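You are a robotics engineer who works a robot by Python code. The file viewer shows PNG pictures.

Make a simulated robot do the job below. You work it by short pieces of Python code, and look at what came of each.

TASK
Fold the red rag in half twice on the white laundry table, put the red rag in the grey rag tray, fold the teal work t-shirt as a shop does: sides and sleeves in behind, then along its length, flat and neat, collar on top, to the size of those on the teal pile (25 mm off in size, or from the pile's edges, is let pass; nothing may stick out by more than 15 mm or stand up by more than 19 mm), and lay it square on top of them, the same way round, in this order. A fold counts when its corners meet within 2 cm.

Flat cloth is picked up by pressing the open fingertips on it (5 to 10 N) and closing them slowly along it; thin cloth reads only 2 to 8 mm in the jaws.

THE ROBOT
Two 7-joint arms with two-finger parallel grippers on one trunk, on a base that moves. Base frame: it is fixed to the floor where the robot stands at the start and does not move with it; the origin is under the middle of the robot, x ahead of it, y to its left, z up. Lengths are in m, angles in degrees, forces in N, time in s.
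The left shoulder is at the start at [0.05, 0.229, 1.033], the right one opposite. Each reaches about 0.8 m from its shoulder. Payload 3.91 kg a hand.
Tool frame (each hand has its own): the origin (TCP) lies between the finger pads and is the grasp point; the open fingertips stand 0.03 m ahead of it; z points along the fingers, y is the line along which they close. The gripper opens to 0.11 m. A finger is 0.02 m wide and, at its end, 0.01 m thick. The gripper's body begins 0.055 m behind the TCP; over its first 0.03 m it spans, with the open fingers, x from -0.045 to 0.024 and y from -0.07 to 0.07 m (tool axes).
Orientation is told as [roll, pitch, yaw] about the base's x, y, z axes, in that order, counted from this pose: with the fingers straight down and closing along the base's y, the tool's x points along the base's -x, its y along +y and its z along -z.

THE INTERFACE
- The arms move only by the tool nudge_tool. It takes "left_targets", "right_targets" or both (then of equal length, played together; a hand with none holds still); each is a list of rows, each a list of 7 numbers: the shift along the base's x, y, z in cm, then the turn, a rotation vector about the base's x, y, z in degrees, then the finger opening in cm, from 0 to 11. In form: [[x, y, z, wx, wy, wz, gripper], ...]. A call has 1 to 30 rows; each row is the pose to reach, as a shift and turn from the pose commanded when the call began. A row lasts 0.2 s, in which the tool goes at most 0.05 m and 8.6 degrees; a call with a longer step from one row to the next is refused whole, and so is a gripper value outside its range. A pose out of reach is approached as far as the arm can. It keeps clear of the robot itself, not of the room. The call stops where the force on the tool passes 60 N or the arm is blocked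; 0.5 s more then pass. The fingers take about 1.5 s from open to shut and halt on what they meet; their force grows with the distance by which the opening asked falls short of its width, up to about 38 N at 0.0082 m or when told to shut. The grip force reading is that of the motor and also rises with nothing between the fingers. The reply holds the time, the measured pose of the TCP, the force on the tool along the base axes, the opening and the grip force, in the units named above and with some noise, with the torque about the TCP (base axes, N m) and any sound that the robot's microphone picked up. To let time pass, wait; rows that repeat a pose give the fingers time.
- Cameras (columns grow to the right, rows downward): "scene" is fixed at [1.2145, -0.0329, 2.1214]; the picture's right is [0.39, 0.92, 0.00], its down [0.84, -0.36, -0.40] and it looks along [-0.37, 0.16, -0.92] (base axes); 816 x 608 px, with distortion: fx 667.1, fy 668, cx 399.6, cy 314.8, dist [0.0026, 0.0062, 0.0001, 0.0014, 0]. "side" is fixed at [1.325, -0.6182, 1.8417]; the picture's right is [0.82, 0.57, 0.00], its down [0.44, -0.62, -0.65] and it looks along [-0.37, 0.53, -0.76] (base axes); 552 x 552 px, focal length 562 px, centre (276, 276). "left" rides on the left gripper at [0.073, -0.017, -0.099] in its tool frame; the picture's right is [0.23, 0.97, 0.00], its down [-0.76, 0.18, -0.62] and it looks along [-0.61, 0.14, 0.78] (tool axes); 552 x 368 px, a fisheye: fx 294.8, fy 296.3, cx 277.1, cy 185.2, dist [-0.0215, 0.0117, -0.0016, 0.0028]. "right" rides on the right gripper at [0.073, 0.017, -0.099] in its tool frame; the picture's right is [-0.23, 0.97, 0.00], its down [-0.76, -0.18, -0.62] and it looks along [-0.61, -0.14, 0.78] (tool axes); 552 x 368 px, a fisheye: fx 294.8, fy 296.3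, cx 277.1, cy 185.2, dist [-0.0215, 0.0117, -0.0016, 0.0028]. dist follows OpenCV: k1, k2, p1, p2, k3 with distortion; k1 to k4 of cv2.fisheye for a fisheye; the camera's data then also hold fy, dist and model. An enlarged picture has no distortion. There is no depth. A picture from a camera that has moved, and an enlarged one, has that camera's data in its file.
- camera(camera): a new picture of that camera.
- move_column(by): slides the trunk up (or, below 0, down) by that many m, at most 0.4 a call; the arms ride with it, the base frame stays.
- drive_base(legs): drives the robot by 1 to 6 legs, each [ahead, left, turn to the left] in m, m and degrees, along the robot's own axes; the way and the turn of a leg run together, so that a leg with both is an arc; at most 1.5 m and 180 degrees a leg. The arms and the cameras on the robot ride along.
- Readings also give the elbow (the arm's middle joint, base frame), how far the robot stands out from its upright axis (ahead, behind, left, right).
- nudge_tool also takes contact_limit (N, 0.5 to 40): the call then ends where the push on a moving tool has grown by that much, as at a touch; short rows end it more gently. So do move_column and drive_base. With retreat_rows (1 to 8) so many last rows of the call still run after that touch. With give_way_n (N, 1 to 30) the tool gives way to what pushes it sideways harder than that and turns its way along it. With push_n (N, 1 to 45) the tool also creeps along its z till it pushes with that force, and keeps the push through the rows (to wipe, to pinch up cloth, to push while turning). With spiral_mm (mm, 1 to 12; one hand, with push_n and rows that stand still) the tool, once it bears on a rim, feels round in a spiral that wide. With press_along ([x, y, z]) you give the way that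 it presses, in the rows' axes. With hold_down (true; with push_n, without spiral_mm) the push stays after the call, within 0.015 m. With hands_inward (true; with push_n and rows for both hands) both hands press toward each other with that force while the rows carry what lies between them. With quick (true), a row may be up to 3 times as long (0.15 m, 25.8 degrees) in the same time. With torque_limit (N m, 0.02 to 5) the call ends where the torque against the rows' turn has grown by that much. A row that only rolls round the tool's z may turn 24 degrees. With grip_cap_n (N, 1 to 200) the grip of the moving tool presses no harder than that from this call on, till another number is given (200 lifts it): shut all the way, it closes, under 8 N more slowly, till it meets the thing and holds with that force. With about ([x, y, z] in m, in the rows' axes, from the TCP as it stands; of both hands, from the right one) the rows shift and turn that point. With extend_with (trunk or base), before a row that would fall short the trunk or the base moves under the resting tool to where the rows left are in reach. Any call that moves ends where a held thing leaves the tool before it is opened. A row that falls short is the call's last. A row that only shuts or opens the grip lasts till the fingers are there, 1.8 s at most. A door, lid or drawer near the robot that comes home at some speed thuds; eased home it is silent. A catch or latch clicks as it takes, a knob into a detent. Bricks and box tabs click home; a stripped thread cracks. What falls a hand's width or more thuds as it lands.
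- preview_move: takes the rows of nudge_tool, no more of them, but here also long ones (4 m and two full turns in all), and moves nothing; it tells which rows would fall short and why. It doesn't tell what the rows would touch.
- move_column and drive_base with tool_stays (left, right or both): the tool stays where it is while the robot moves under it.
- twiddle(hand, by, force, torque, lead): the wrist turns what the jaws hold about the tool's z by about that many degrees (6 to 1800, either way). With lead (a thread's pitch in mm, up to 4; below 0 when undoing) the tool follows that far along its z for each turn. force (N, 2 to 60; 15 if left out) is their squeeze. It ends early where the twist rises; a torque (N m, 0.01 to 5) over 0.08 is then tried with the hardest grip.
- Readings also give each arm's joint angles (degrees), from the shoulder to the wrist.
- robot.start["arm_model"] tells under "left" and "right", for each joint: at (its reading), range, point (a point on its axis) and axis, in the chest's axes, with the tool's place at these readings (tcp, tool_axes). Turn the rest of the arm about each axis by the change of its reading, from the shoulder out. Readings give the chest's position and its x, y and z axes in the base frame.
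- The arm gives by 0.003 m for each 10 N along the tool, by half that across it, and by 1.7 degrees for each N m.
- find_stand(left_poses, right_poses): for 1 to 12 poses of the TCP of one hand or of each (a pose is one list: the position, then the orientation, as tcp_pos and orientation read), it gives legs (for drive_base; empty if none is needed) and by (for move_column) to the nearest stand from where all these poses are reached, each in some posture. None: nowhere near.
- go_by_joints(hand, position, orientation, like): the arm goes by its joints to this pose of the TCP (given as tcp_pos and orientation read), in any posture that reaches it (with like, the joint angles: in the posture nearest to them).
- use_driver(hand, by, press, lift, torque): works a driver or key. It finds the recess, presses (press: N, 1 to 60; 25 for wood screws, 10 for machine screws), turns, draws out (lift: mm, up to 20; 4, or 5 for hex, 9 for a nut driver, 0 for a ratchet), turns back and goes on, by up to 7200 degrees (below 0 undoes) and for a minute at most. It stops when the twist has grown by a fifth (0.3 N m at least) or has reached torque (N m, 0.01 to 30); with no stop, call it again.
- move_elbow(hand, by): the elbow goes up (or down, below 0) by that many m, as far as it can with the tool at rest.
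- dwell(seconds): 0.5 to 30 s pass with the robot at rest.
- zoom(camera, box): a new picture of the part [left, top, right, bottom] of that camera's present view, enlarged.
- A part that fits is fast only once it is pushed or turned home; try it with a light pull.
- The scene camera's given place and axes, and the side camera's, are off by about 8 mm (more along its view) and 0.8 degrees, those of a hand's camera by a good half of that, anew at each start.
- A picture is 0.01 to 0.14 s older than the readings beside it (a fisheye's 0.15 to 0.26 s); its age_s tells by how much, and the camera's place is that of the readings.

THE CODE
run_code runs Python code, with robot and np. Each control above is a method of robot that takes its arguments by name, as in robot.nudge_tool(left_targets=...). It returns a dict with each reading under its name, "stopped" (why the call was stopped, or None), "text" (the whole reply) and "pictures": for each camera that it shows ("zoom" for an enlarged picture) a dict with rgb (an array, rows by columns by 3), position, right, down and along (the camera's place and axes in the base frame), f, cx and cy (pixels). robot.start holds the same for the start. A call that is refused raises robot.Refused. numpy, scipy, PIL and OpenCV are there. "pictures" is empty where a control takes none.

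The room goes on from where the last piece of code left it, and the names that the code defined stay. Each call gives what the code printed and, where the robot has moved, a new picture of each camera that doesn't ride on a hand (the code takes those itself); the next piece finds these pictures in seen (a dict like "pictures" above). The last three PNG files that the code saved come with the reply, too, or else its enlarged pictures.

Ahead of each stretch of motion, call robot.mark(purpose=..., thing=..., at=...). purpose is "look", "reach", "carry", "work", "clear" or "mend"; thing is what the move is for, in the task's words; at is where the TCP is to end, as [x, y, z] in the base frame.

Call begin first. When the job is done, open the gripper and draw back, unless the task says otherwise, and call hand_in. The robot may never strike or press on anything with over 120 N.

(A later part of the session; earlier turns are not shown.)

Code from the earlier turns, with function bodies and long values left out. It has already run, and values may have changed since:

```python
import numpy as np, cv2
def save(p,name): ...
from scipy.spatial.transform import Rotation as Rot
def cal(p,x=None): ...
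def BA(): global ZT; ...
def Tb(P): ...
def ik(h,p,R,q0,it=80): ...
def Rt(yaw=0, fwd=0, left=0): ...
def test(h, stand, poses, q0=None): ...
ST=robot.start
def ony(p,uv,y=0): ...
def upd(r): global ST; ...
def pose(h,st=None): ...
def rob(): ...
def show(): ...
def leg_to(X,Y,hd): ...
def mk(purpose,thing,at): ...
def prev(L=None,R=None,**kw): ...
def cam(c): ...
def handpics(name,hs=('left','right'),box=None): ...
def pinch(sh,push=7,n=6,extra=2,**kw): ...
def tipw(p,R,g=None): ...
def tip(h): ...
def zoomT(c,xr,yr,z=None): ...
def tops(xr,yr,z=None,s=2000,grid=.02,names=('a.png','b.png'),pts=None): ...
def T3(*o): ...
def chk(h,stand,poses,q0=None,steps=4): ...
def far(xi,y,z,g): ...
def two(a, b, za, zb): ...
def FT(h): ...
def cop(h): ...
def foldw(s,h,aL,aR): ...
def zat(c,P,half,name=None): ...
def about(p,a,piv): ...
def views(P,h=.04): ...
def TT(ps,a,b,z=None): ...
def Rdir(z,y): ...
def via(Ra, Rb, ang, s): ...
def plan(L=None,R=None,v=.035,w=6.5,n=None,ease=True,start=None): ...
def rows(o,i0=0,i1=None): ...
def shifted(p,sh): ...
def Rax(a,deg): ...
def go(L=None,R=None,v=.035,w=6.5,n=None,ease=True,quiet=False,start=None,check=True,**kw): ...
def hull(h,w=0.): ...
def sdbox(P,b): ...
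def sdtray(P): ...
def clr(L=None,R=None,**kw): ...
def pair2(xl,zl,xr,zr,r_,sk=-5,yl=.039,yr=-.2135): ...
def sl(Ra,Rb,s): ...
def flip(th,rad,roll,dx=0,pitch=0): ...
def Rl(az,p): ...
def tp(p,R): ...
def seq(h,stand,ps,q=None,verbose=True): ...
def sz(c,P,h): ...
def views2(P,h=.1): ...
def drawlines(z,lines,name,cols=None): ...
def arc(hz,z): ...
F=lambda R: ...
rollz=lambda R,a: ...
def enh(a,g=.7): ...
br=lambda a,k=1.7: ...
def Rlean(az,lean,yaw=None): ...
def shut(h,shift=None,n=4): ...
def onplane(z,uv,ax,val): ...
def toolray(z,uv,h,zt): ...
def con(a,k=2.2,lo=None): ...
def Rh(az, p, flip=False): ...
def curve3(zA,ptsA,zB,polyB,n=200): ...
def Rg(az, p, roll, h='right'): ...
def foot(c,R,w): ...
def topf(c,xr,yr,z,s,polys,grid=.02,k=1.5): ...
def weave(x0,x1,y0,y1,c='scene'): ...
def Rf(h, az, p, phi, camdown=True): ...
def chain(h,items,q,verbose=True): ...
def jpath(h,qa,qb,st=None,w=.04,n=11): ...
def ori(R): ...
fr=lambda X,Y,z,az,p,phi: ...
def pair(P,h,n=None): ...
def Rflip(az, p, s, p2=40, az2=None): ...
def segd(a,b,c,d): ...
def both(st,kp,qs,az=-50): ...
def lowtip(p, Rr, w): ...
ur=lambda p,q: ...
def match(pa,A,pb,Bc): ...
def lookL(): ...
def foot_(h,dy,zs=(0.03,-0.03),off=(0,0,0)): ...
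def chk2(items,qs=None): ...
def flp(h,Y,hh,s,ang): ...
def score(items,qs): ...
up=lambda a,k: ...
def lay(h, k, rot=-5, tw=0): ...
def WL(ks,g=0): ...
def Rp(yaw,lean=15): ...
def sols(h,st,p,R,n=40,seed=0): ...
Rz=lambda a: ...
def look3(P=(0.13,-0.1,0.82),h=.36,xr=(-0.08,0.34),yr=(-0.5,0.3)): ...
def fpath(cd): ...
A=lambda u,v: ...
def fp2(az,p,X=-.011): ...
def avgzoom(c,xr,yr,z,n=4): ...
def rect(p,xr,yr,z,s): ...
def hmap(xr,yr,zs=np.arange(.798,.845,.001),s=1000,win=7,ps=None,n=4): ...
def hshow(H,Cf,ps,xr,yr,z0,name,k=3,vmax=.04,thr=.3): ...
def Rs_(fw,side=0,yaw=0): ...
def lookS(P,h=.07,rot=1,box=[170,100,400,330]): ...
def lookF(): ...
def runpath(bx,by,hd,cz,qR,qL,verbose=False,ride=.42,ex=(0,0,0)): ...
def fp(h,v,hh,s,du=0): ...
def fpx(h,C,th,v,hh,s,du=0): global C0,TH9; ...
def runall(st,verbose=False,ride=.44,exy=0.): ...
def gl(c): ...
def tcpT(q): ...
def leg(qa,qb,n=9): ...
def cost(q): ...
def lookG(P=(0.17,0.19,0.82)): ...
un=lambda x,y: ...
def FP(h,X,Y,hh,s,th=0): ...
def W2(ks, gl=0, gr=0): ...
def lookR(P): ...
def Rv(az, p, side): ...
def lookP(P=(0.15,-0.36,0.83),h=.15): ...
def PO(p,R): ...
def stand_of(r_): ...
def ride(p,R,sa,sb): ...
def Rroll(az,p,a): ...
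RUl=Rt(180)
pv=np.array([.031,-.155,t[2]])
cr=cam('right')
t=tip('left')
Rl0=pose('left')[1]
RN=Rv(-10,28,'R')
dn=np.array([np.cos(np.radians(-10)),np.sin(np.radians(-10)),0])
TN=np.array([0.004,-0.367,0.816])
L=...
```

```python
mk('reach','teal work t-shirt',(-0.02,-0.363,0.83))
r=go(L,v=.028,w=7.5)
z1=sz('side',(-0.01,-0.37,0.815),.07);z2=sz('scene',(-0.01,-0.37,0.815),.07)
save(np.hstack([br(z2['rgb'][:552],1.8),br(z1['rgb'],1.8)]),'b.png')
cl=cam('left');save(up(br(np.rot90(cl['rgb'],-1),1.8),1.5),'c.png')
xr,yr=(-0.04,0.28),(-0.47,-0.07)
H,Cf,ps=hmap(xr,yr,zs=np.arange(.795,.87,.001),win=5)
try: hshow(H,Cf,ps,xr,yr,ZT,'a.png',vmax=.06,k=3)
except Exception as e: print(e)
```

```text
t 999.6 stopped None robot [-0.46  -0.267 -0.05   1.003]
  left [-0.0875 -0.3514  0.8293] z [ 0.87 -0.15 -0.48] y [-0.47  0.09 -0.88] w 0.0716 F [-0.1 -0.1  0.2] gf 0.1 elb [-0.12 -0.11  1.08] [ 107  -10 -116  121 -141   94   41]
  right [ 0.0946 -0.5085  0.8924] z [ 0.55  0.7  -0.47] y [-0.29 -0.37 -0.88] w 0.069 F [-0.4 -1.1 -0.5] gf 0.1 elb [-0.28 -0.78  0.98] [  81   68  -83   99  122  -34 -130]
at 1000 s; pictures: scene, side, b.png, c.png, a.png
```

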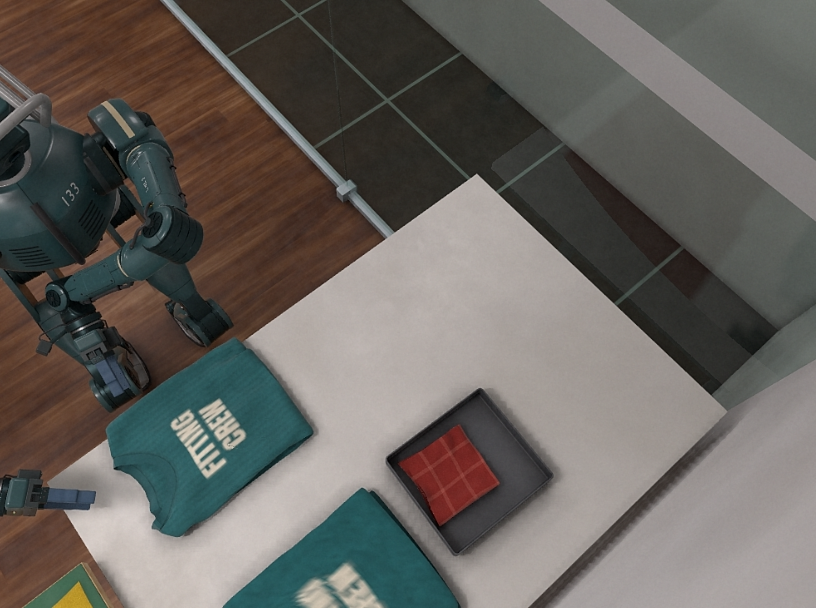

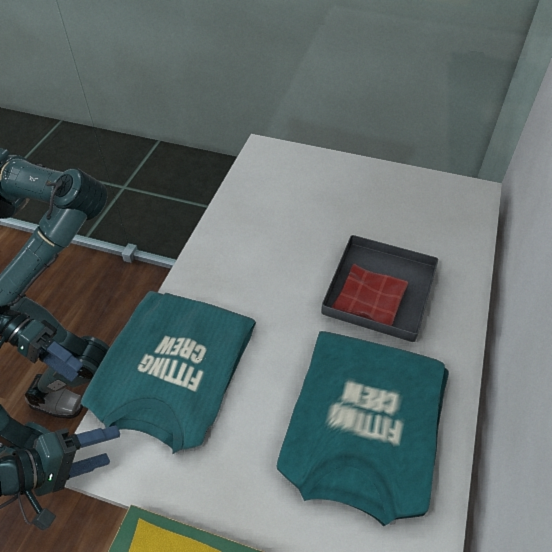

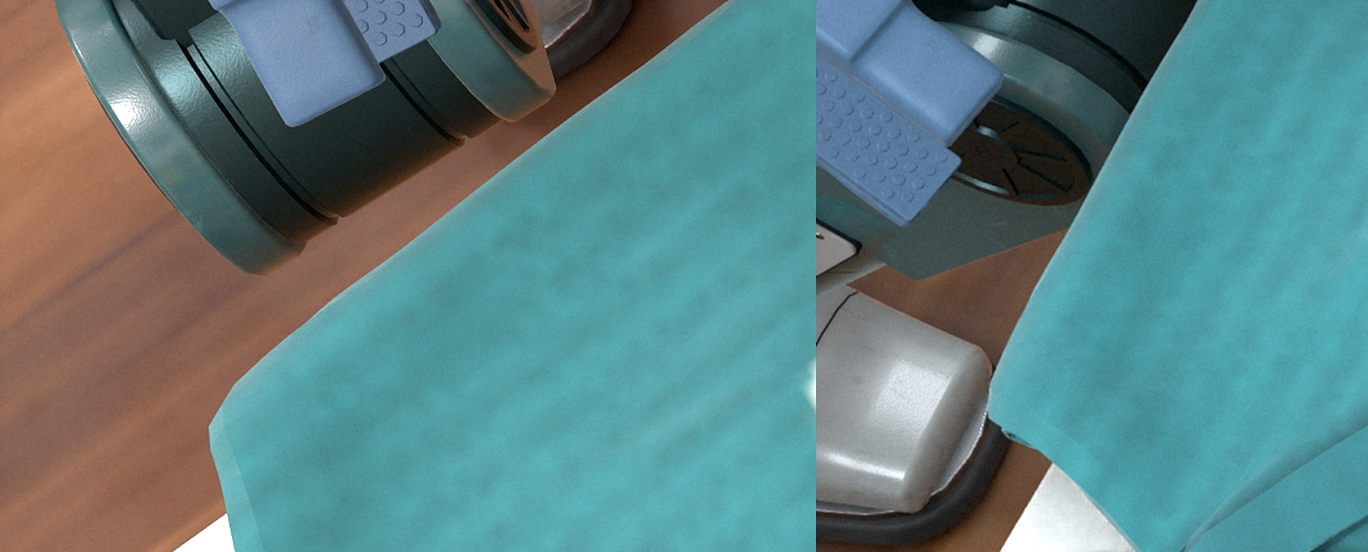

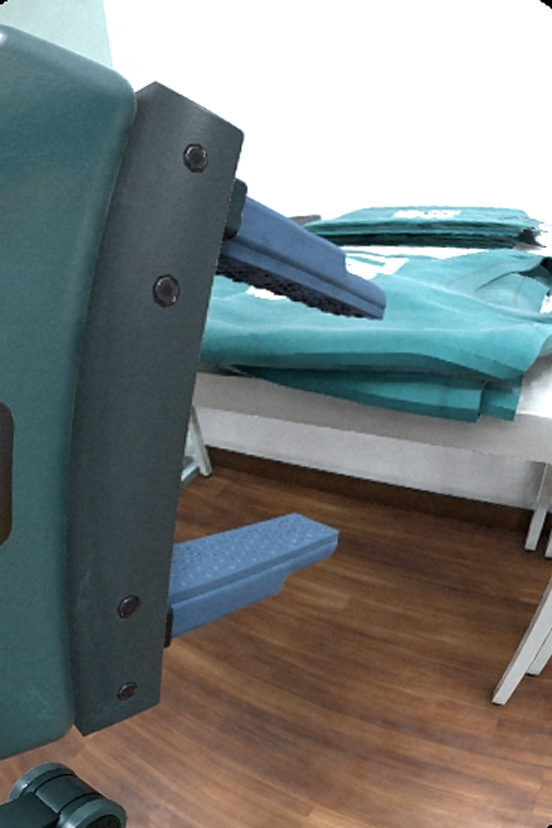

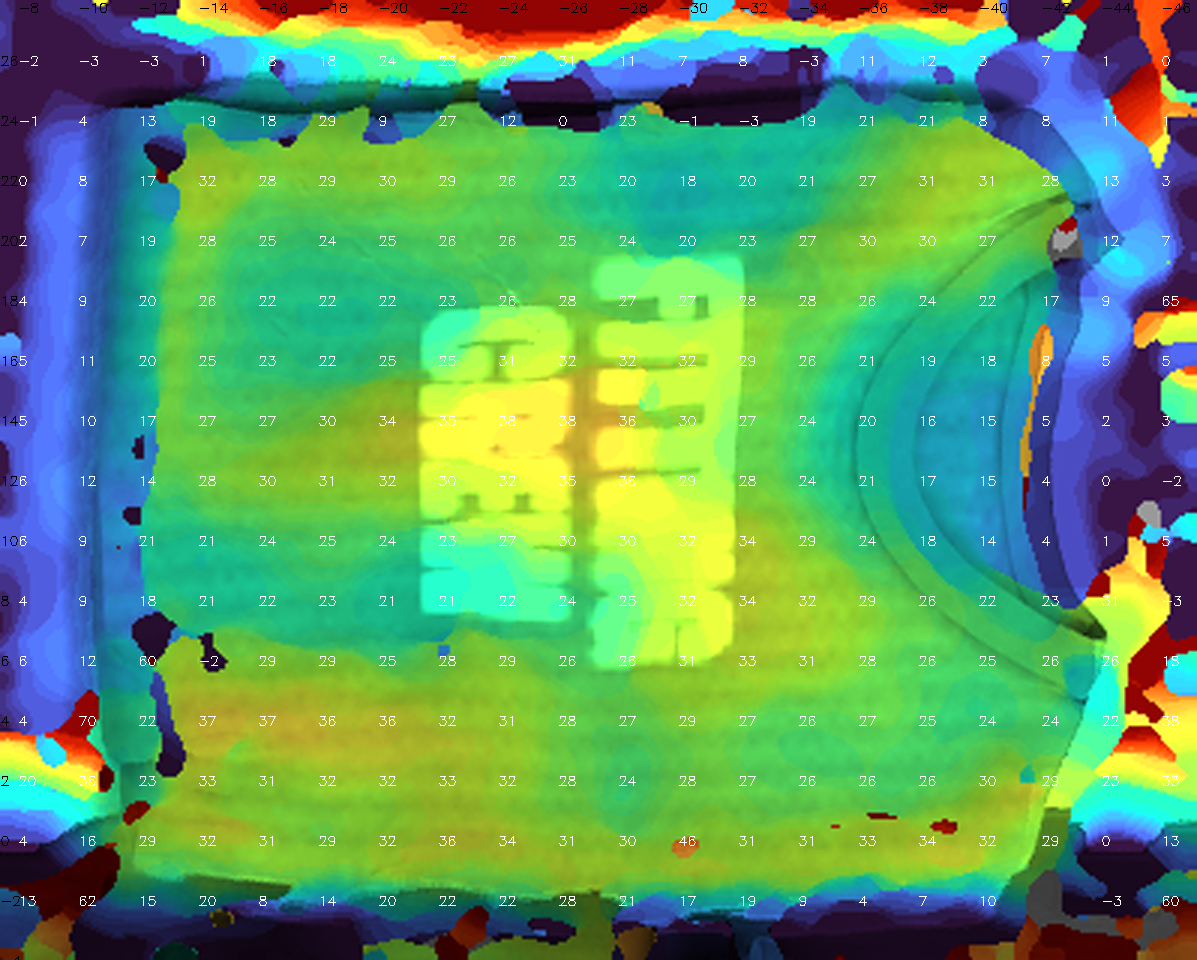

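```python
p,Rr=pose('left');w=ST['left_width']
for sgn,a,b in ((-1,(961-816,160),(437,28)),):
    print('lower pad +Y corner told',(p+Rr[:,2]*.03+Rr[:,1]*(w/2)+sgn*Rr[:,0]*.01).round(4),'seen',T3((z1,a),(z2,b)))
print('upper outer -Y corner told',(p+Rr[:,2]*.03-Rr[:,1]*(w/2+.01)+Rr[:,0]*.01).round(4),'seen',T3((z1,(947-816,137)),(z2,(292,124))))
def rayT(pic,uv):
    c=cal(pic);o=Tb(c['position']);d=Tb(np.array(onplane(c,uv,2,0.)))-o
    return o,d
zl=sz('left',(-0.018,-0.385,0.805),.04);save(up(br(np.rot90(zl['rgb'],-1),1.8),1.5),'a.png');print(zl['rgb'].shape)
```

```text
lower pad +Y corner told [-0.0765 -0.343   0.7836] seen (array([-0.0755, -0.3373,  0.7807]), array([0.0002, 0.0002]))
upper outer -Y corner told [-0.0418 -0.3699  0.8552] seen (array([-0.0413, -0.3637,  0.8523]), array([0.0001, 0.0001]))
(552, 552, 3)
at 1000 s; pictures: a.png
```

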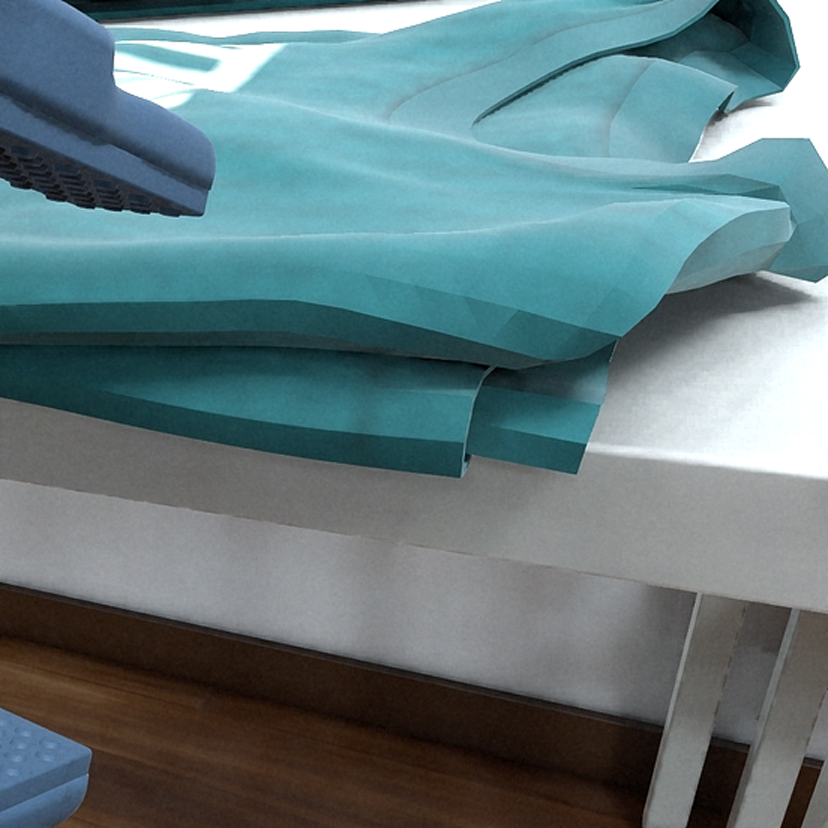

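```python
u2=lambda x,y:(y/1.5,551-x/1.5)
for nm,uv in (('outer hem low',(462,476)),('inner hem low',(577,472)),('top corner',(618,340)),('outer mid',(200,420))):
    print(nm,[onplane(zl,u2(*uv),0,X).round(3) for X in (-.022,-.014)])
print('table edge',onplane(zl,u2(700,463),2,ZT).round(4))
print('inner corner',T3((zl,u2(600,405)),(z1,(1003-816,432))))
```

```text
outer hem low [array([-0.022, -0.4  ,  0.8  ]), array([-0.014, -0.399,  0.795])]
inner hem low [array([-0.022, -0.415,  0.803]), array([-0.014, -0.415,  0.798])]
top corner [array([-0.022, -0.417,  0.824]), array([-0.014, -0.417,  0.821])]
outer mid [array([-0.022, -0.359,  0.804]), array([-0.014, -0.356,  0.799])]
table edge [-0.0064 -0.4307  0.798 ]
inner corner (array([-0.0118, -0.4136,  0.8099]), array([0.003, 0.003]))
at 1000 s; pictures: none, as the robot has not moved
```

```python
YN=-0.378
L=[tipw((-0.025,YN+.005,.819),RN,.07),tipw((0.0065,YN,.8195),RN,.07)]
mk('reach','teal work t-shirt',(-0.023,YN+.005,0.836))
r=go(L,v=.014,contact_limit=3)
if not r['stopped']:
    r=go([tipw((0.0,YN,.8195),RN,.04),tipw((0.002,YN,.8215),RN,.014)],n=4,ease=False,quiet=True)
    r=go([tipw((0.003,YN,.8225),RN,0)],n=1,quiet=True)
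    r=go([(None,None,0)],n=2)
zl=robot.zoom(camera='left',box=[150,80,410,340])['pictures']['zoom'];save(br(np.rot90(zl['rgb'],-1),1.8),'c.png')
z1=sz('side',(0.0,-0.37,0.815),.07);z2=sz('scene',(0.0,-0.37,0.815),.07)
save(np.hstack([br(z2['rgb'][:552],1.5),br(z1['rgb'],1.5)]),'b.png')
```

```text
t 1003.0 stopped None robot [-0.46  -0.267 -0.05   1.003]
  left [-0.0187 -0.3732  0.8343] z [ 0.87 -0.15 -0.47] y [-0.46  0.09 -0.88] w 0.0716 F [-0.2  0.2  0. ] gf 0.0 elb [-0.12 -0.1   1.08] [ 107   -8 -117  109 -143   83   33]
  right [ 0.0946 -0.5085  0.8924] z [ 0.55  0.7  -0.47] y [-0.29 -0.37 -0.88] w 0.069 F [-0.5 -1.1 -0.6] gf 0.0 elb [-0.28 -0.78  0.98] [  81   68  -83   99  122  -34 -130]
t 1006.1 stopped None robot [-0.46  -0.267 -0.05   1.003]
  left [-0.0229 -0.3738  0.8365] z [ 0.87 -0.15 -0.47] y [-0.46  0.08 -0.88] w 0.0063 F [-0.1  0.   0.4] gf 37.8 elb [-0.12 -0.1   1.08] [ 107   -8 -116  109 -142   84   33]
  right [ 0.0946 -0.5085  0.8923] z [ 0.55  0.7  -0.47] y [-0.29 -0.37 -0.88] w 0.069 F [-0.5 -0.9 -0.5] gf 0.0 elb [-0.28 -0.78  0.98] [  81   68  -83   99  122  -34 -130]
at 1006 s; pictures: scene, side, c.png, b.png
```

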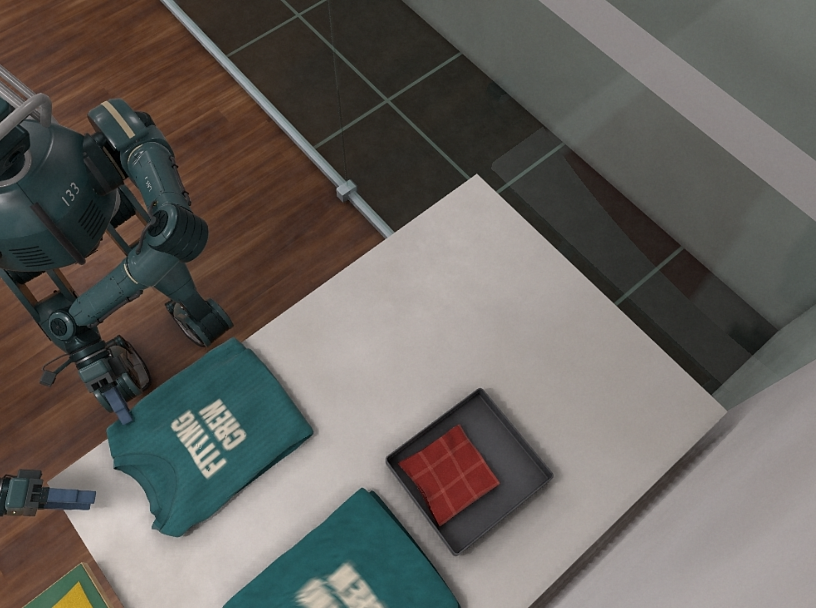

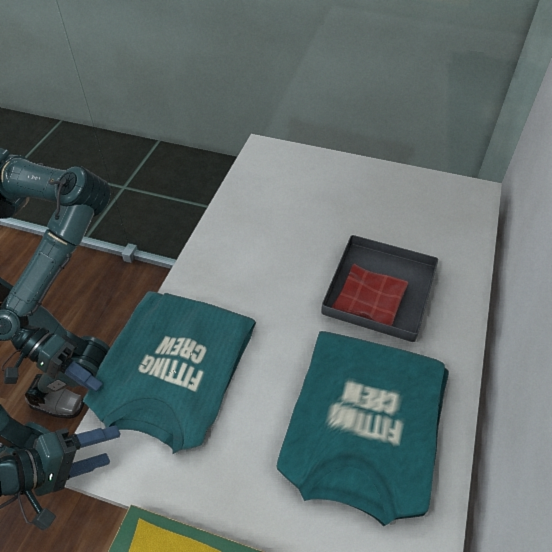

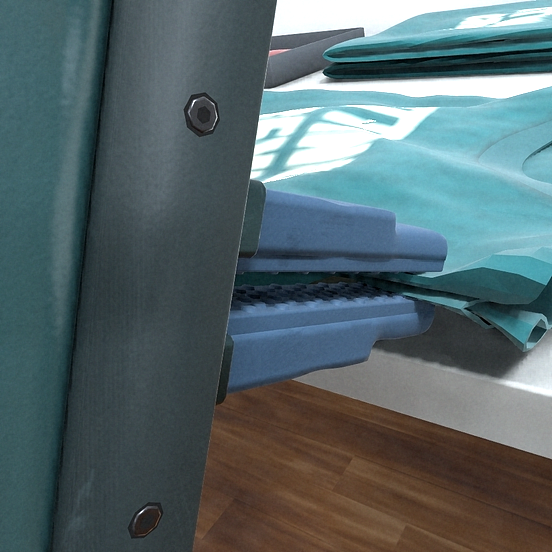

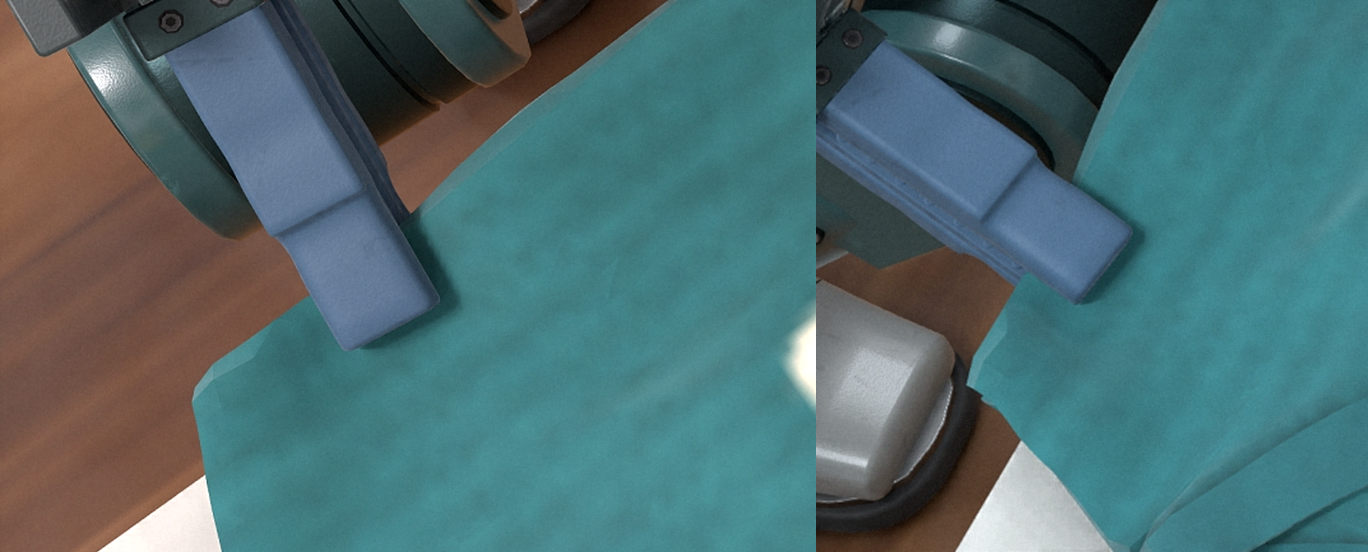

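```python
def lowt(p,Rr,w):
    y=Rr[:,1]*np.sign(Rr[2,1]);return np.array(p,float)+y*(w/2+.01)
RRe=Rv(52,28,'R')
RN2=Rot.from_rotvec(np.radians([-8,0,0])).as_matrix()@Rv(-8,32,'R')
L=[tipw((0.008,-0.376,.865),RN,0),tipw((0.036,-0.362,.925),RN2,0)]
R=[tipw(lowt((0.10,-0.485,.825),RRe,.072),RRe,.072),tipw(lowt((0.102,-0.468,.807),RRe,.075),RRe,.075)]
prev(L,R);clr(L,R)
mk('work','teal work t-shirt',(0.01,-0.36,0.94))
r=go(L,R,v=.02)
def lookH(P=(0.14,-0.40,0.82),h=.16):
    z1=sz('side',(0.12,-0.33,0.83),h);z2=sz('scene',(0.12,-0.33,0.83),h)
    save(np.hstack([br(z2['rgb'][:552],1.7),br(z1['rgb'],1.7)]),'a.png')
    zr=robot.zoom(camera='right',box=[140,50,400,310])['pictures']['zoom'];zr['cam']='right'
    zl=sz('left',P,.1)
    save(np.hstack([br(np.rot90(zl['rgb'],-1),2),br(np.rot90(zr['rgb'],-1),2)]),'c.png');return z1,z2,zl,zr
z1,z2,zl,zr=lookH()
```

```text
4 rows; every row is in reach
clear {'left': {'fing-slab': 0.016}, 'right': {'body-slab': 0.029, 'fing-slab': 0.009, 'fing-legR': 0.036}}
t 1008.0 stopped None robot [-0.46  -0.267 -0.05   1.002]
  left [ 0.0106 -0.3563  0.9406] z [ 0.84 -0.2  -0.5 ] y [-0.52 -0.04 -0.85] w 0.0063 F [ 0.1  0.1 -0.8] gf 38.0 elb [-0.13 -0.03  1.13] [ 116    4 -105  110 -132   76   24]
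  right [ 0.0994 -0.4713  0.8631] z [ 0.55  0.7  -0.47] y [-0.29 -0.37 -0.88] w 0.0749 F [-0.4 -0.7 -0.2] gf 0.0 elb [-0.26 -0.76  0.98] [  80   63  -86  100  115  -28 -125]
at 1008 s; pictures: scene, side, a.png, c.png
```

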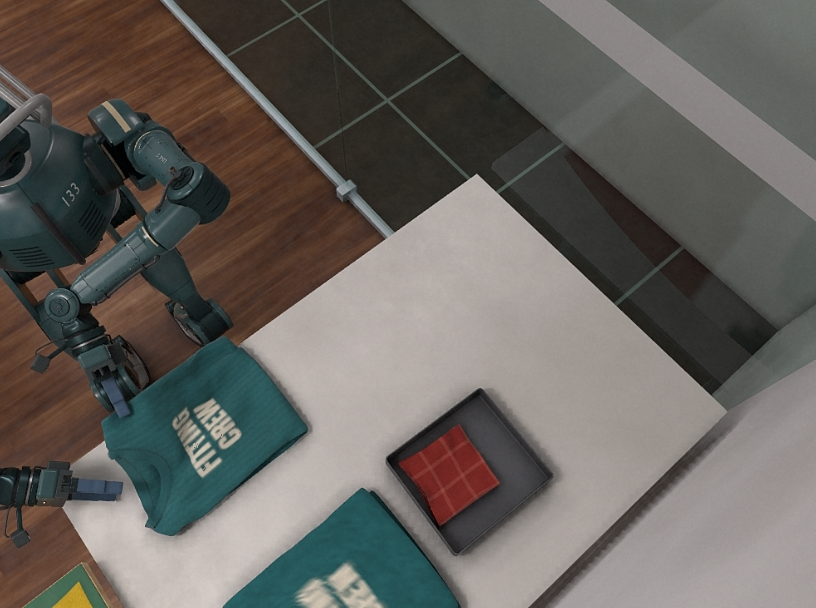

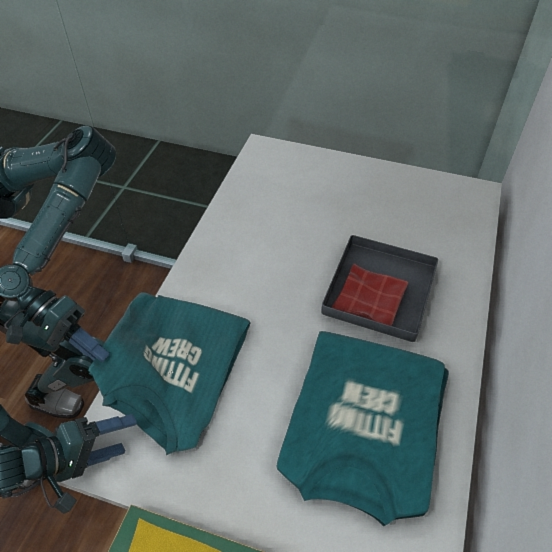

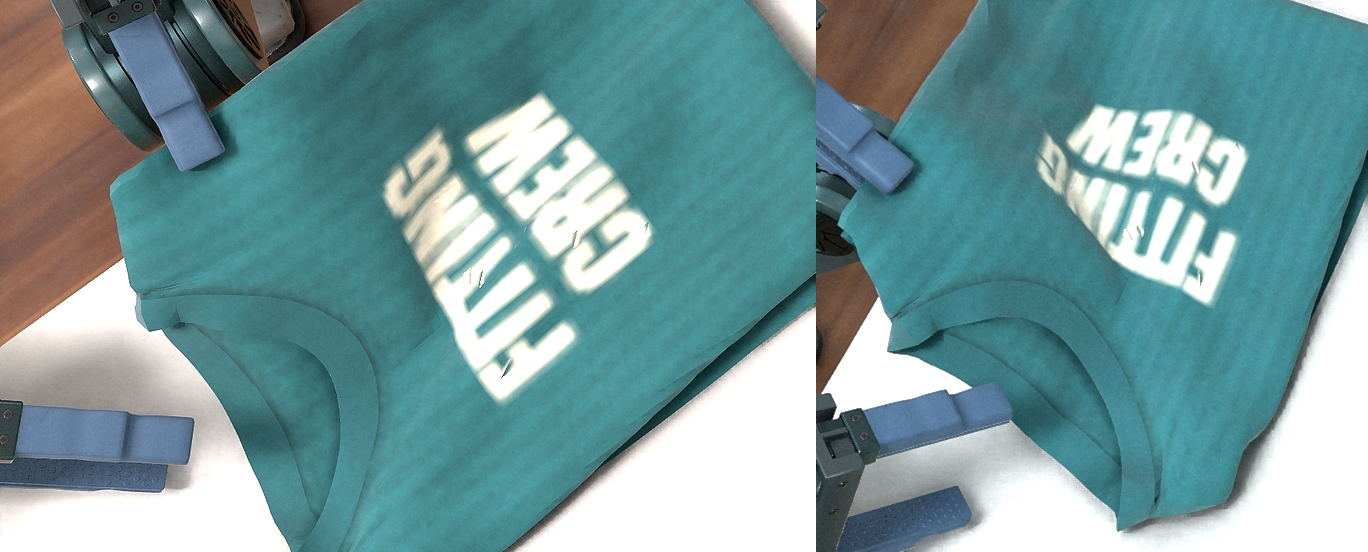

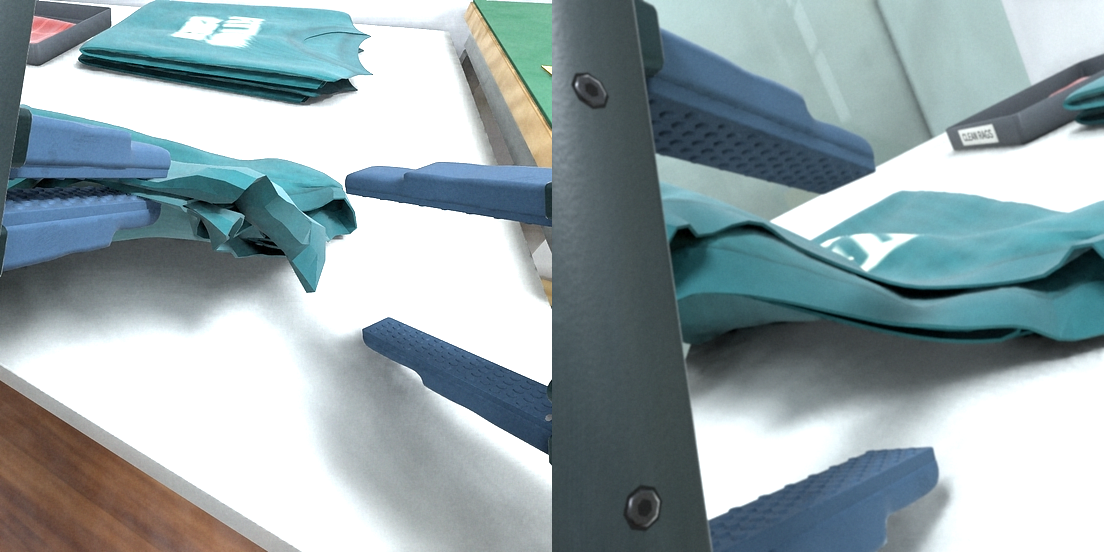

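```python
zr2=sz('right',(0.14,-0.405,0.815),.075);save(up(br(np.rot90(zr2['rgb'],-1),2.3),1.5),'a.png')
zl2=sz('left',(0.15,-0.40,0.81),.07);save(up(br(np.rot90(zl2['rgb'],-1),2.3),1.5),'b.png')
u1=lambda x,y:(y,551-x)
for uv in ((150,345),(200,325),(260,322),(330,335),(400,343),(470,338)):
    print(uv,[onplane(zr,u1(*uv),1,Y).round(3) for Y in (-.40,-.415)])
c_=curve3(z2,[(200,372),(230,420),(255,470),(275,520)],z1,[(x-816,y) for x,y in [(893,350),(940,370),(980,395),(1020,425),(1060,455),(1100,480),(1120,505)]])
```

```text
(150, 345) [array([ 0.056, -0.4  ,  0.85 ]), array([ 0.06 , -0.415,  0.854])]
(200, 325) [array([ 0.077, -0.4  ,  0.848]), array([ 0.079, -0.415,  0.852])]
(260, 322) [array([ 0.097, -0.4  ,  0.838]), array([ 0.098, -0.415,  0.843])]
(330, 335) [array([ 0.119, -0.4  ,  0.82 ]), array([ 0.118, -0.415,  0.826])]
(400, 343) [array([ 0.143, -0.4  ,  0.804]), array([ 0.14 , -0.415,  0.811])]
(470, 338) [array([ 0.17 , -0.4  ,  0.792]), array([ 0.165, -0.415,  0.8  ])]
(200, 372) [148. 385.] [ 0.0944 -0.4207  0.8556] 0.0001
(230, 420) [190. 415.] [ 0.1179 -0.4239  0.8423] 0.0001
(255, 470) [232. 446.] [ 0.1421 -0.429   0.8316] 0.0
(275, 520) [271. 472.] [ 0.167  -0.4345  0.8282] 0.0
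at 1008 s; pictures: a.png, b.png
```

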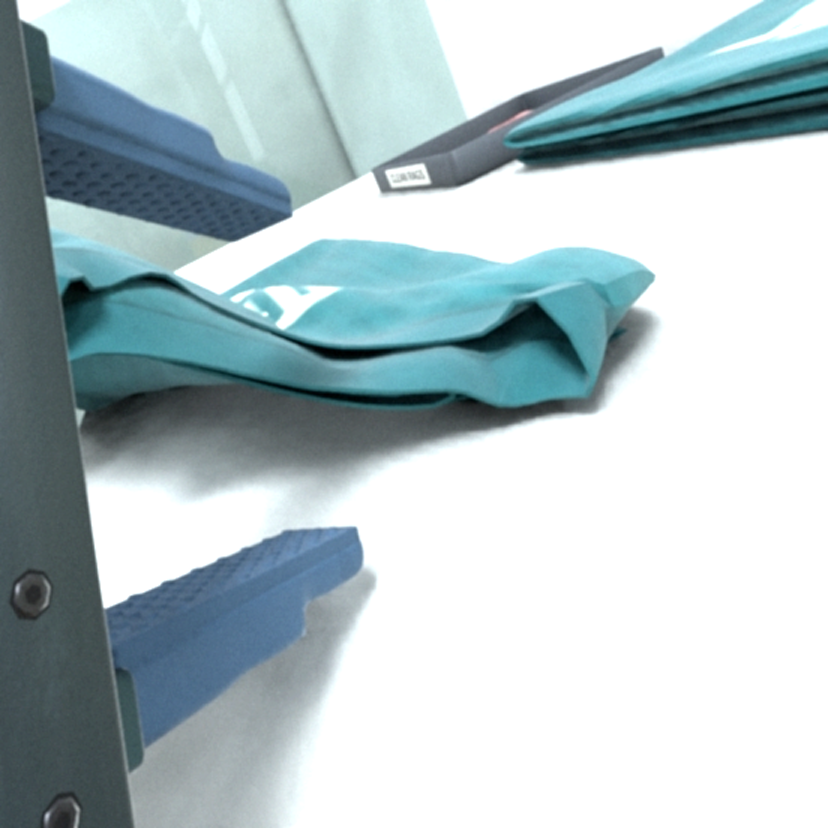

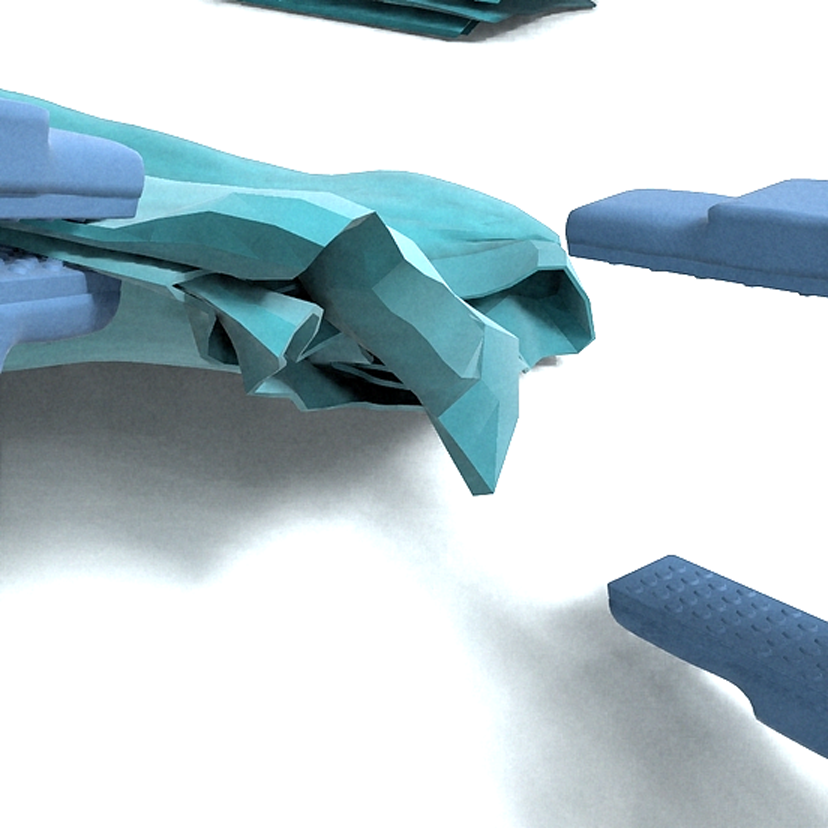

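```python
p,Rr=pose('right');w=ST['right_width']
print(Rr.round(2))
for sg,a,b in ((-1,(1002-816,384),(193,419)),(1,(1012-816,408),(189,462))):
    print('upper outer told',(p+Rr[:,2]*.03-Rr[:,1]*(w/2+.01)+sg*Rr[:,0]*.009).round(4),'seen',T3((z1,a),(z2,b)))
print('lower pad told',(p+Rr[:,2]*.03+Rr[:,1]*(w/2)+Rr[:,0]*.009).round(4),'seen',T3((z1,(971-816,511)),(z2,(164,488))))
z1b=sz('side',(0.12,-0.45,0.83),.06);z2b=sz('scene',(0.12,-0.45,0.83),.06);save(np.hstack([br(z2b['rgb'][:552],1.5),br(z1b['rgb'],1.5)]),'a.png')
```

```text
[[ 0.79 -0.29  0.55]
 [-0.62 -0.37  0.7 ]
 [ 0.   -0.88 -0.47]]
upper outer told [ 0.1223 -0.4274  0.891 ] seen (array([ 0.1263, -0.4277,  0.8915]), array([0.0014, 0.0014]))
upper outer told [ 0.1365 -0.4385  0.891 ] seen (array([ 0.1404, -0.4389,  0.8938]), array([0.0008, 0.0008]))
lower pad told [ 0.1121 -0.4699  0.816 ] seen (array([ 0.1162, -0.4692,  0.8185]), array([0.0006, 0.0006]))
at 1008 s; pictures: a.png
```

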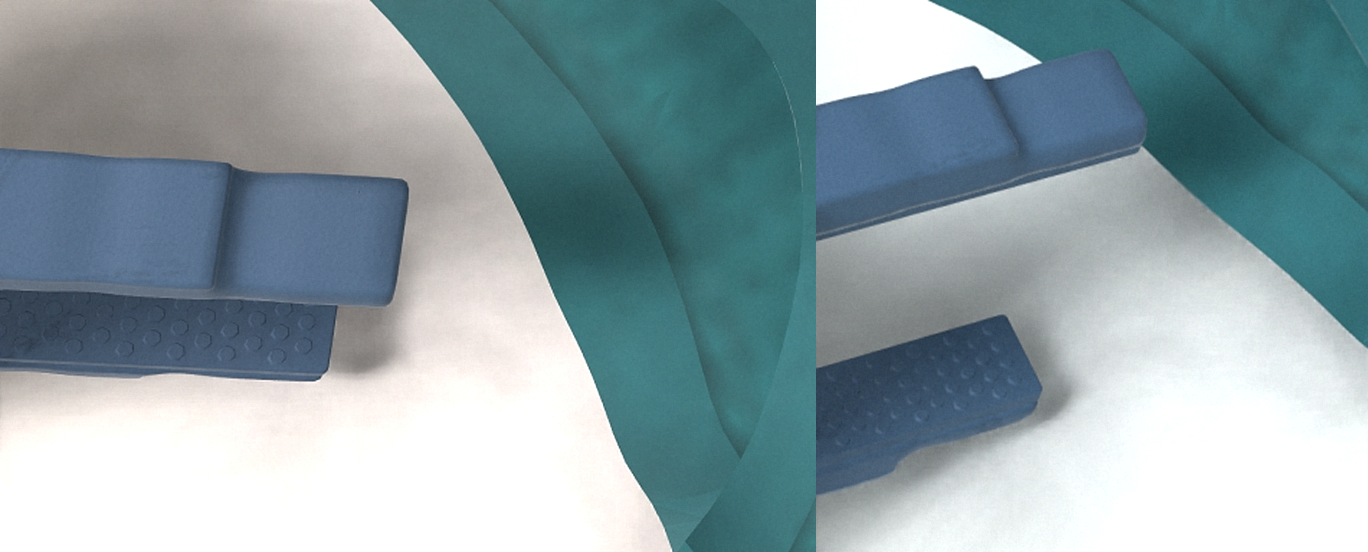

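```python
RRf=Rv(70,28,'R')
RN3=Rot.from_rotvec(np.radians([-12,0,0])).as_matrix()@Rv(-6,36,'R')
L=[tipw((0.042,-0.357,.937),sl(RN2,RN3,.5),0),tipw((0.049,-0.352,.948),RN3,0)]
R=[tipw(lowt((0.114,-0.455,.803),sl(RRe,RRf,.6),.075),sl(RRe,RRf,.6),.075),tipw(lowt((0.122,-0.432,.8),RRf,.075),RRf,.075)]
prev(L,R);clr(L,R)
mk('reach','teal work t-shirt',(0.2,-0.39,0.85))
r=go(L,R,v=.014,w=6)
z1,z2,zl,zr=lookH()
```

```text
4 rows; every row is in reach
clear {'left': {}, 'right': {'body-cart': 0.022, 'body-slab': 0.022, 'fing-slab': 0.002, 'fing-legR': 0.035}}
t 1010.3 stopped None robot [-0.46  -0.267 -0.05   1.003]
  left [ 0.0255 -0.346   0.9642] z [ 0.8  -0.2  -0.56] y [-0.59 -0.11 -0.8 ] w 0.0059 F [ 0.1 -0.  -0.5] gf 37.8 elb [-0.13 -0.01  1.14] [ 116    8 -102  107 -125   73   20]
  right [ 0.1216 -0.4367  0.8558] z [ 0.3   0.83 -0.47] y [-0.16 -0.44 -0.88] w 0.0749 F [-0.5 -1.1 -0.6] gf 0.0 elb [-0.21 -0.73  0.95] [  74   51  -77   82  131  -47 -151]
at 1010 s; pictures: scene, side, a.png, c.png
```

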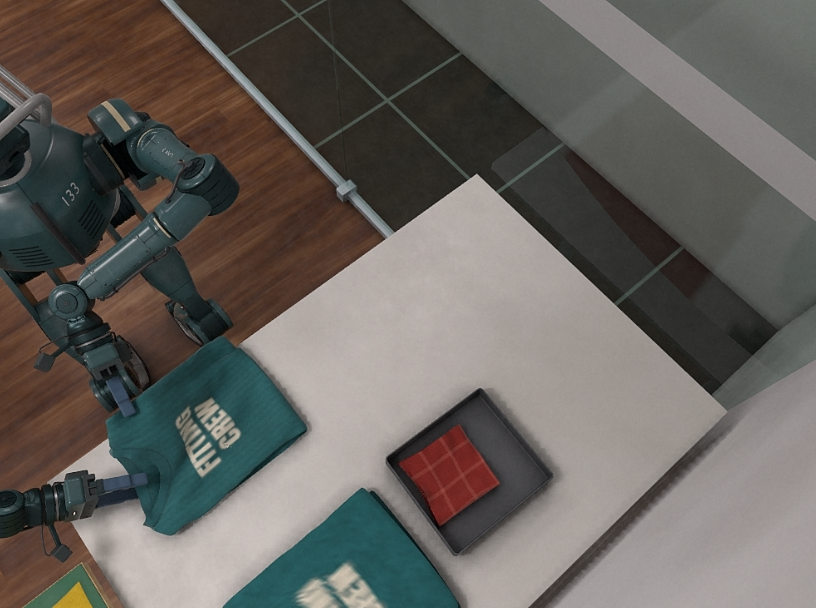

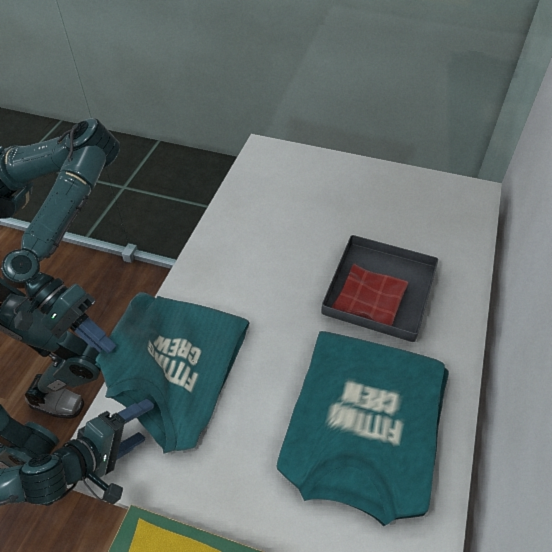

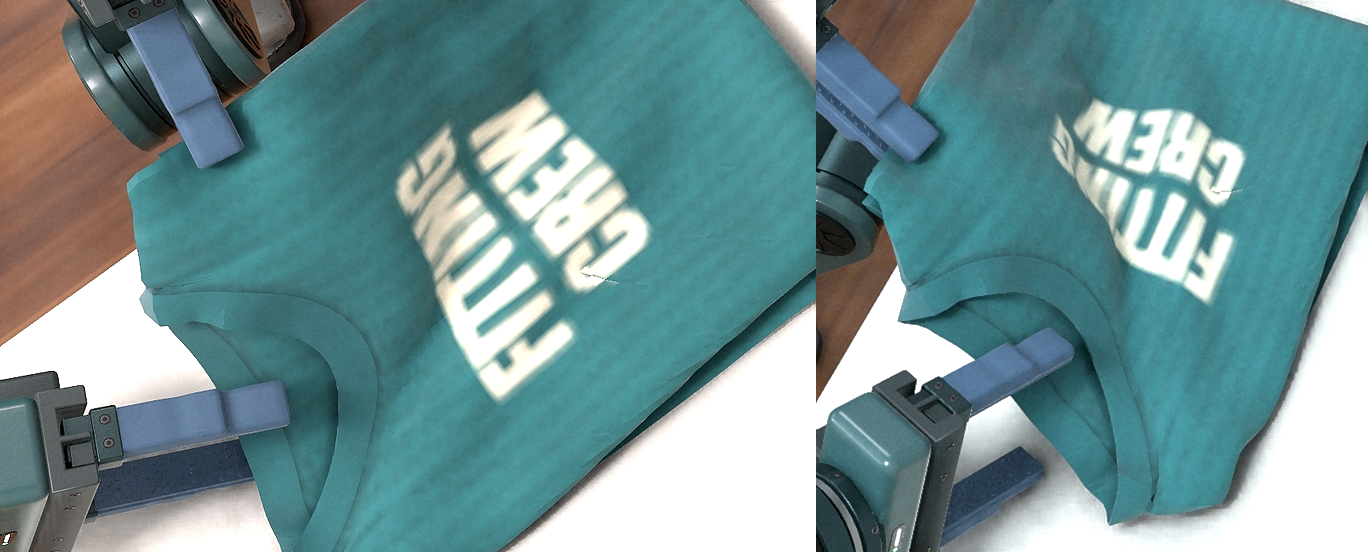

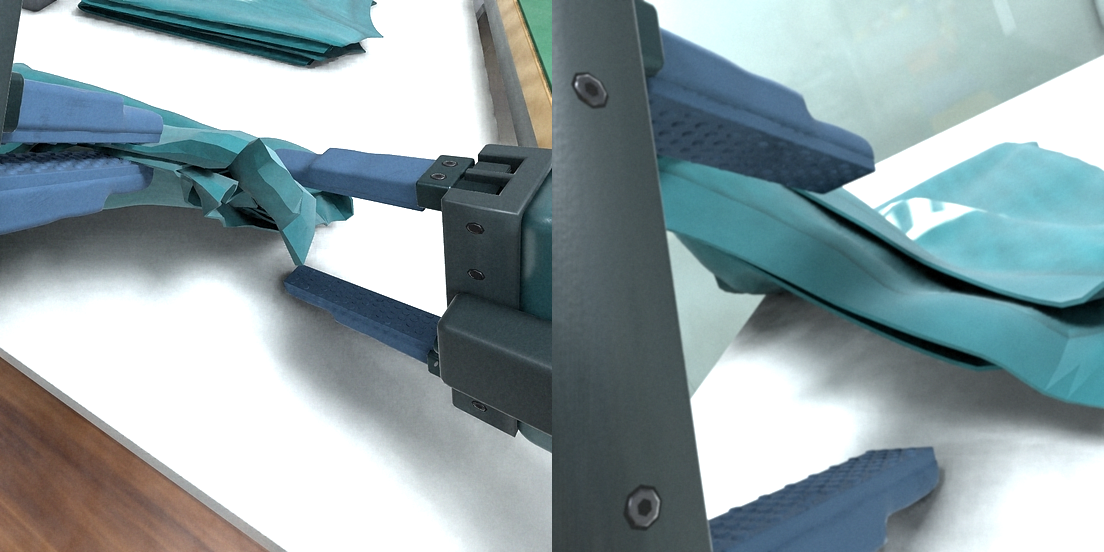

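```python
for uv in ((230,283),(270,312),(310,335),(350,355),(390,367),(430,371)):
    print(uv,[onplane(zr,u1(*uv),1,Y).round(3) for Y in (-.40,-.412)])
p,Rr=pose('right');w=ST['right_width'];c0=p+Rr[:,2]*.03+Rr[:,1]*(w/2)+Rr[:,0]*.01+[.004,0,.002]
print('pad corner',c0.round(3),onplane(zr,u1(933-552,447),1,c0[1]).round(3))
zl2=sz('left',(0.14,-0.40,0.81),.05);save(up(br(np.rot90(zl2['rgb'],-1),3),1.5),'b.png')
zr2=sz('right',(0.14,-0.40,0.815),.045);save(up(br(np.rot90(zr2['rgb'],-1),3),1.5),'a.png')
```

```text
(230, 283) [array([ 0.105, -0.4  ,  0.856]), array([ 0.11 , -0.412,  0.859])]
(270, 312) [array([ 0.113, -0.4  ,  0.843]), array([ 0.117, -0.412,  0.846])]
(310, 335) [array([ 0.121, -0.4  ,  0.83 ]), array([ 0.125, -0.412,  0.835])]
(350, 355) [array([ 0.13 , -0.4  ,  0.819]), array([ 0.133, -0.412,  0.825])]
(390, 367) [array([ 0.14 , -0.4  ,  0.811]), array([ 0.142, -0.412,  0.817])]
(430, 371) [array([ 0.151, -0.4  ,  0.805]), array([ 0.152, -0.412,  0.811])]
pad corner [ 0.138 -0.432  0.811] [ 0.134 -0.432  0.806]
at 1010 s; pictures: b.png, a.png
```

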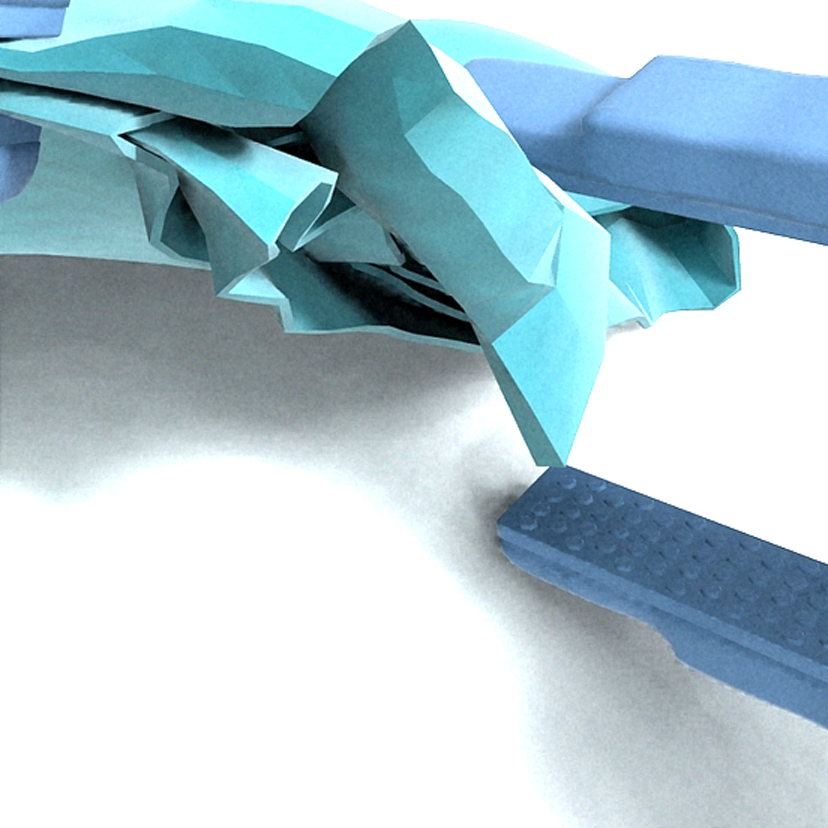

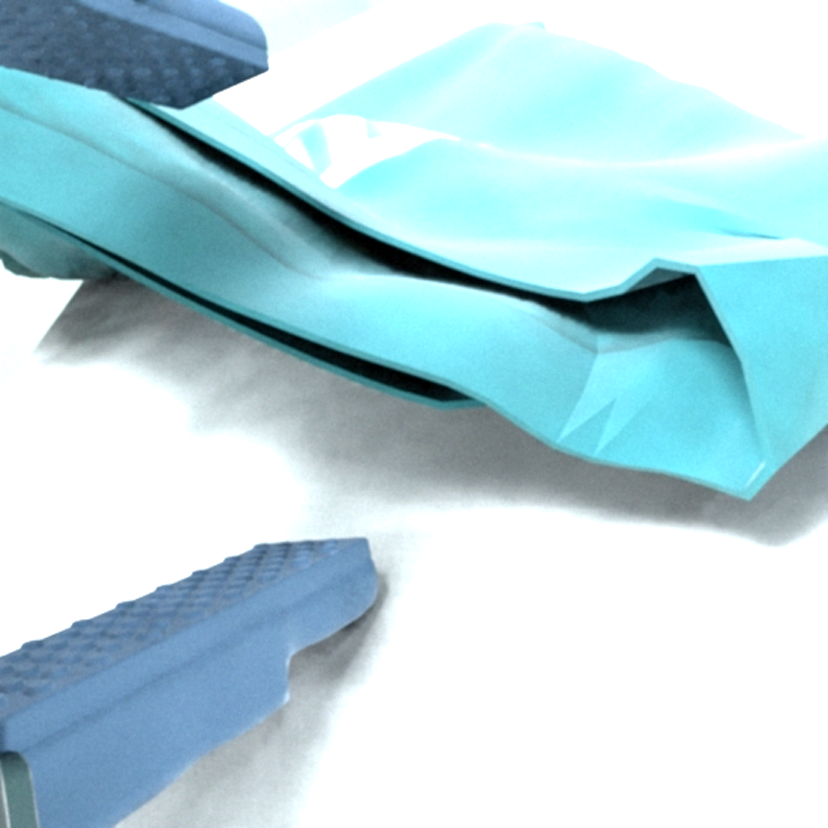

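```python
R=[tipw(lowt((0.123,-0.405,.7997),RRf,.082),RRf,.082),tipw(lowt((0.128,-0.385,.7997),RRf,.082),RRf,.082),tipw(lowt((0.138,-0.372,.7997),RRf,.082),RRf,.082)]
prev(R=R);clr(R=R)
r=go(R=R,v=.012,contact_limit=4)
z1,z2,zl,zr=lookH((0.15,-0.39,0.81))
zl2=sz('left',(0.15,-0.39,0.81),.055);save(up(br(np.rot90(zl2['rgb'],-1),3),1.5),'b.png')
```

```text
3 rows; every row is in reach
clear {'right': {'body-cart': 0.021, 'body-slab': 0.022, 'body-legR': 0.04, 'fing-slab': 0.002}}
t 1013.5 stopped None robot [-0.46  -0.267 -0.05   1.002]
  left [ 0.0255 -0.346   0.9642] z [ 0.8  -0.2  -0.56] y [-0.59 -0.11 -0.8 ] w 0.0059 F [ 0.   0.  -0.3] gf 38.3 elb [-0.13 -0.01  1.13] [ 116    8 -101  107 -125   73   20]
  right [ 0.1365 -0.3741  0.8596] z [ 0.3   0.83 -0.47] y [-0.16 -0.44 -0.88] w 0.0818 F [-0.6 -1.1 -0.5] gf 0.1 elb [-0.17 -0.69  0.95] [  77   43  -80   80  127  -43 -145]
at 1014 s; pictures: scene, side, a.png, c.png, b.png
```

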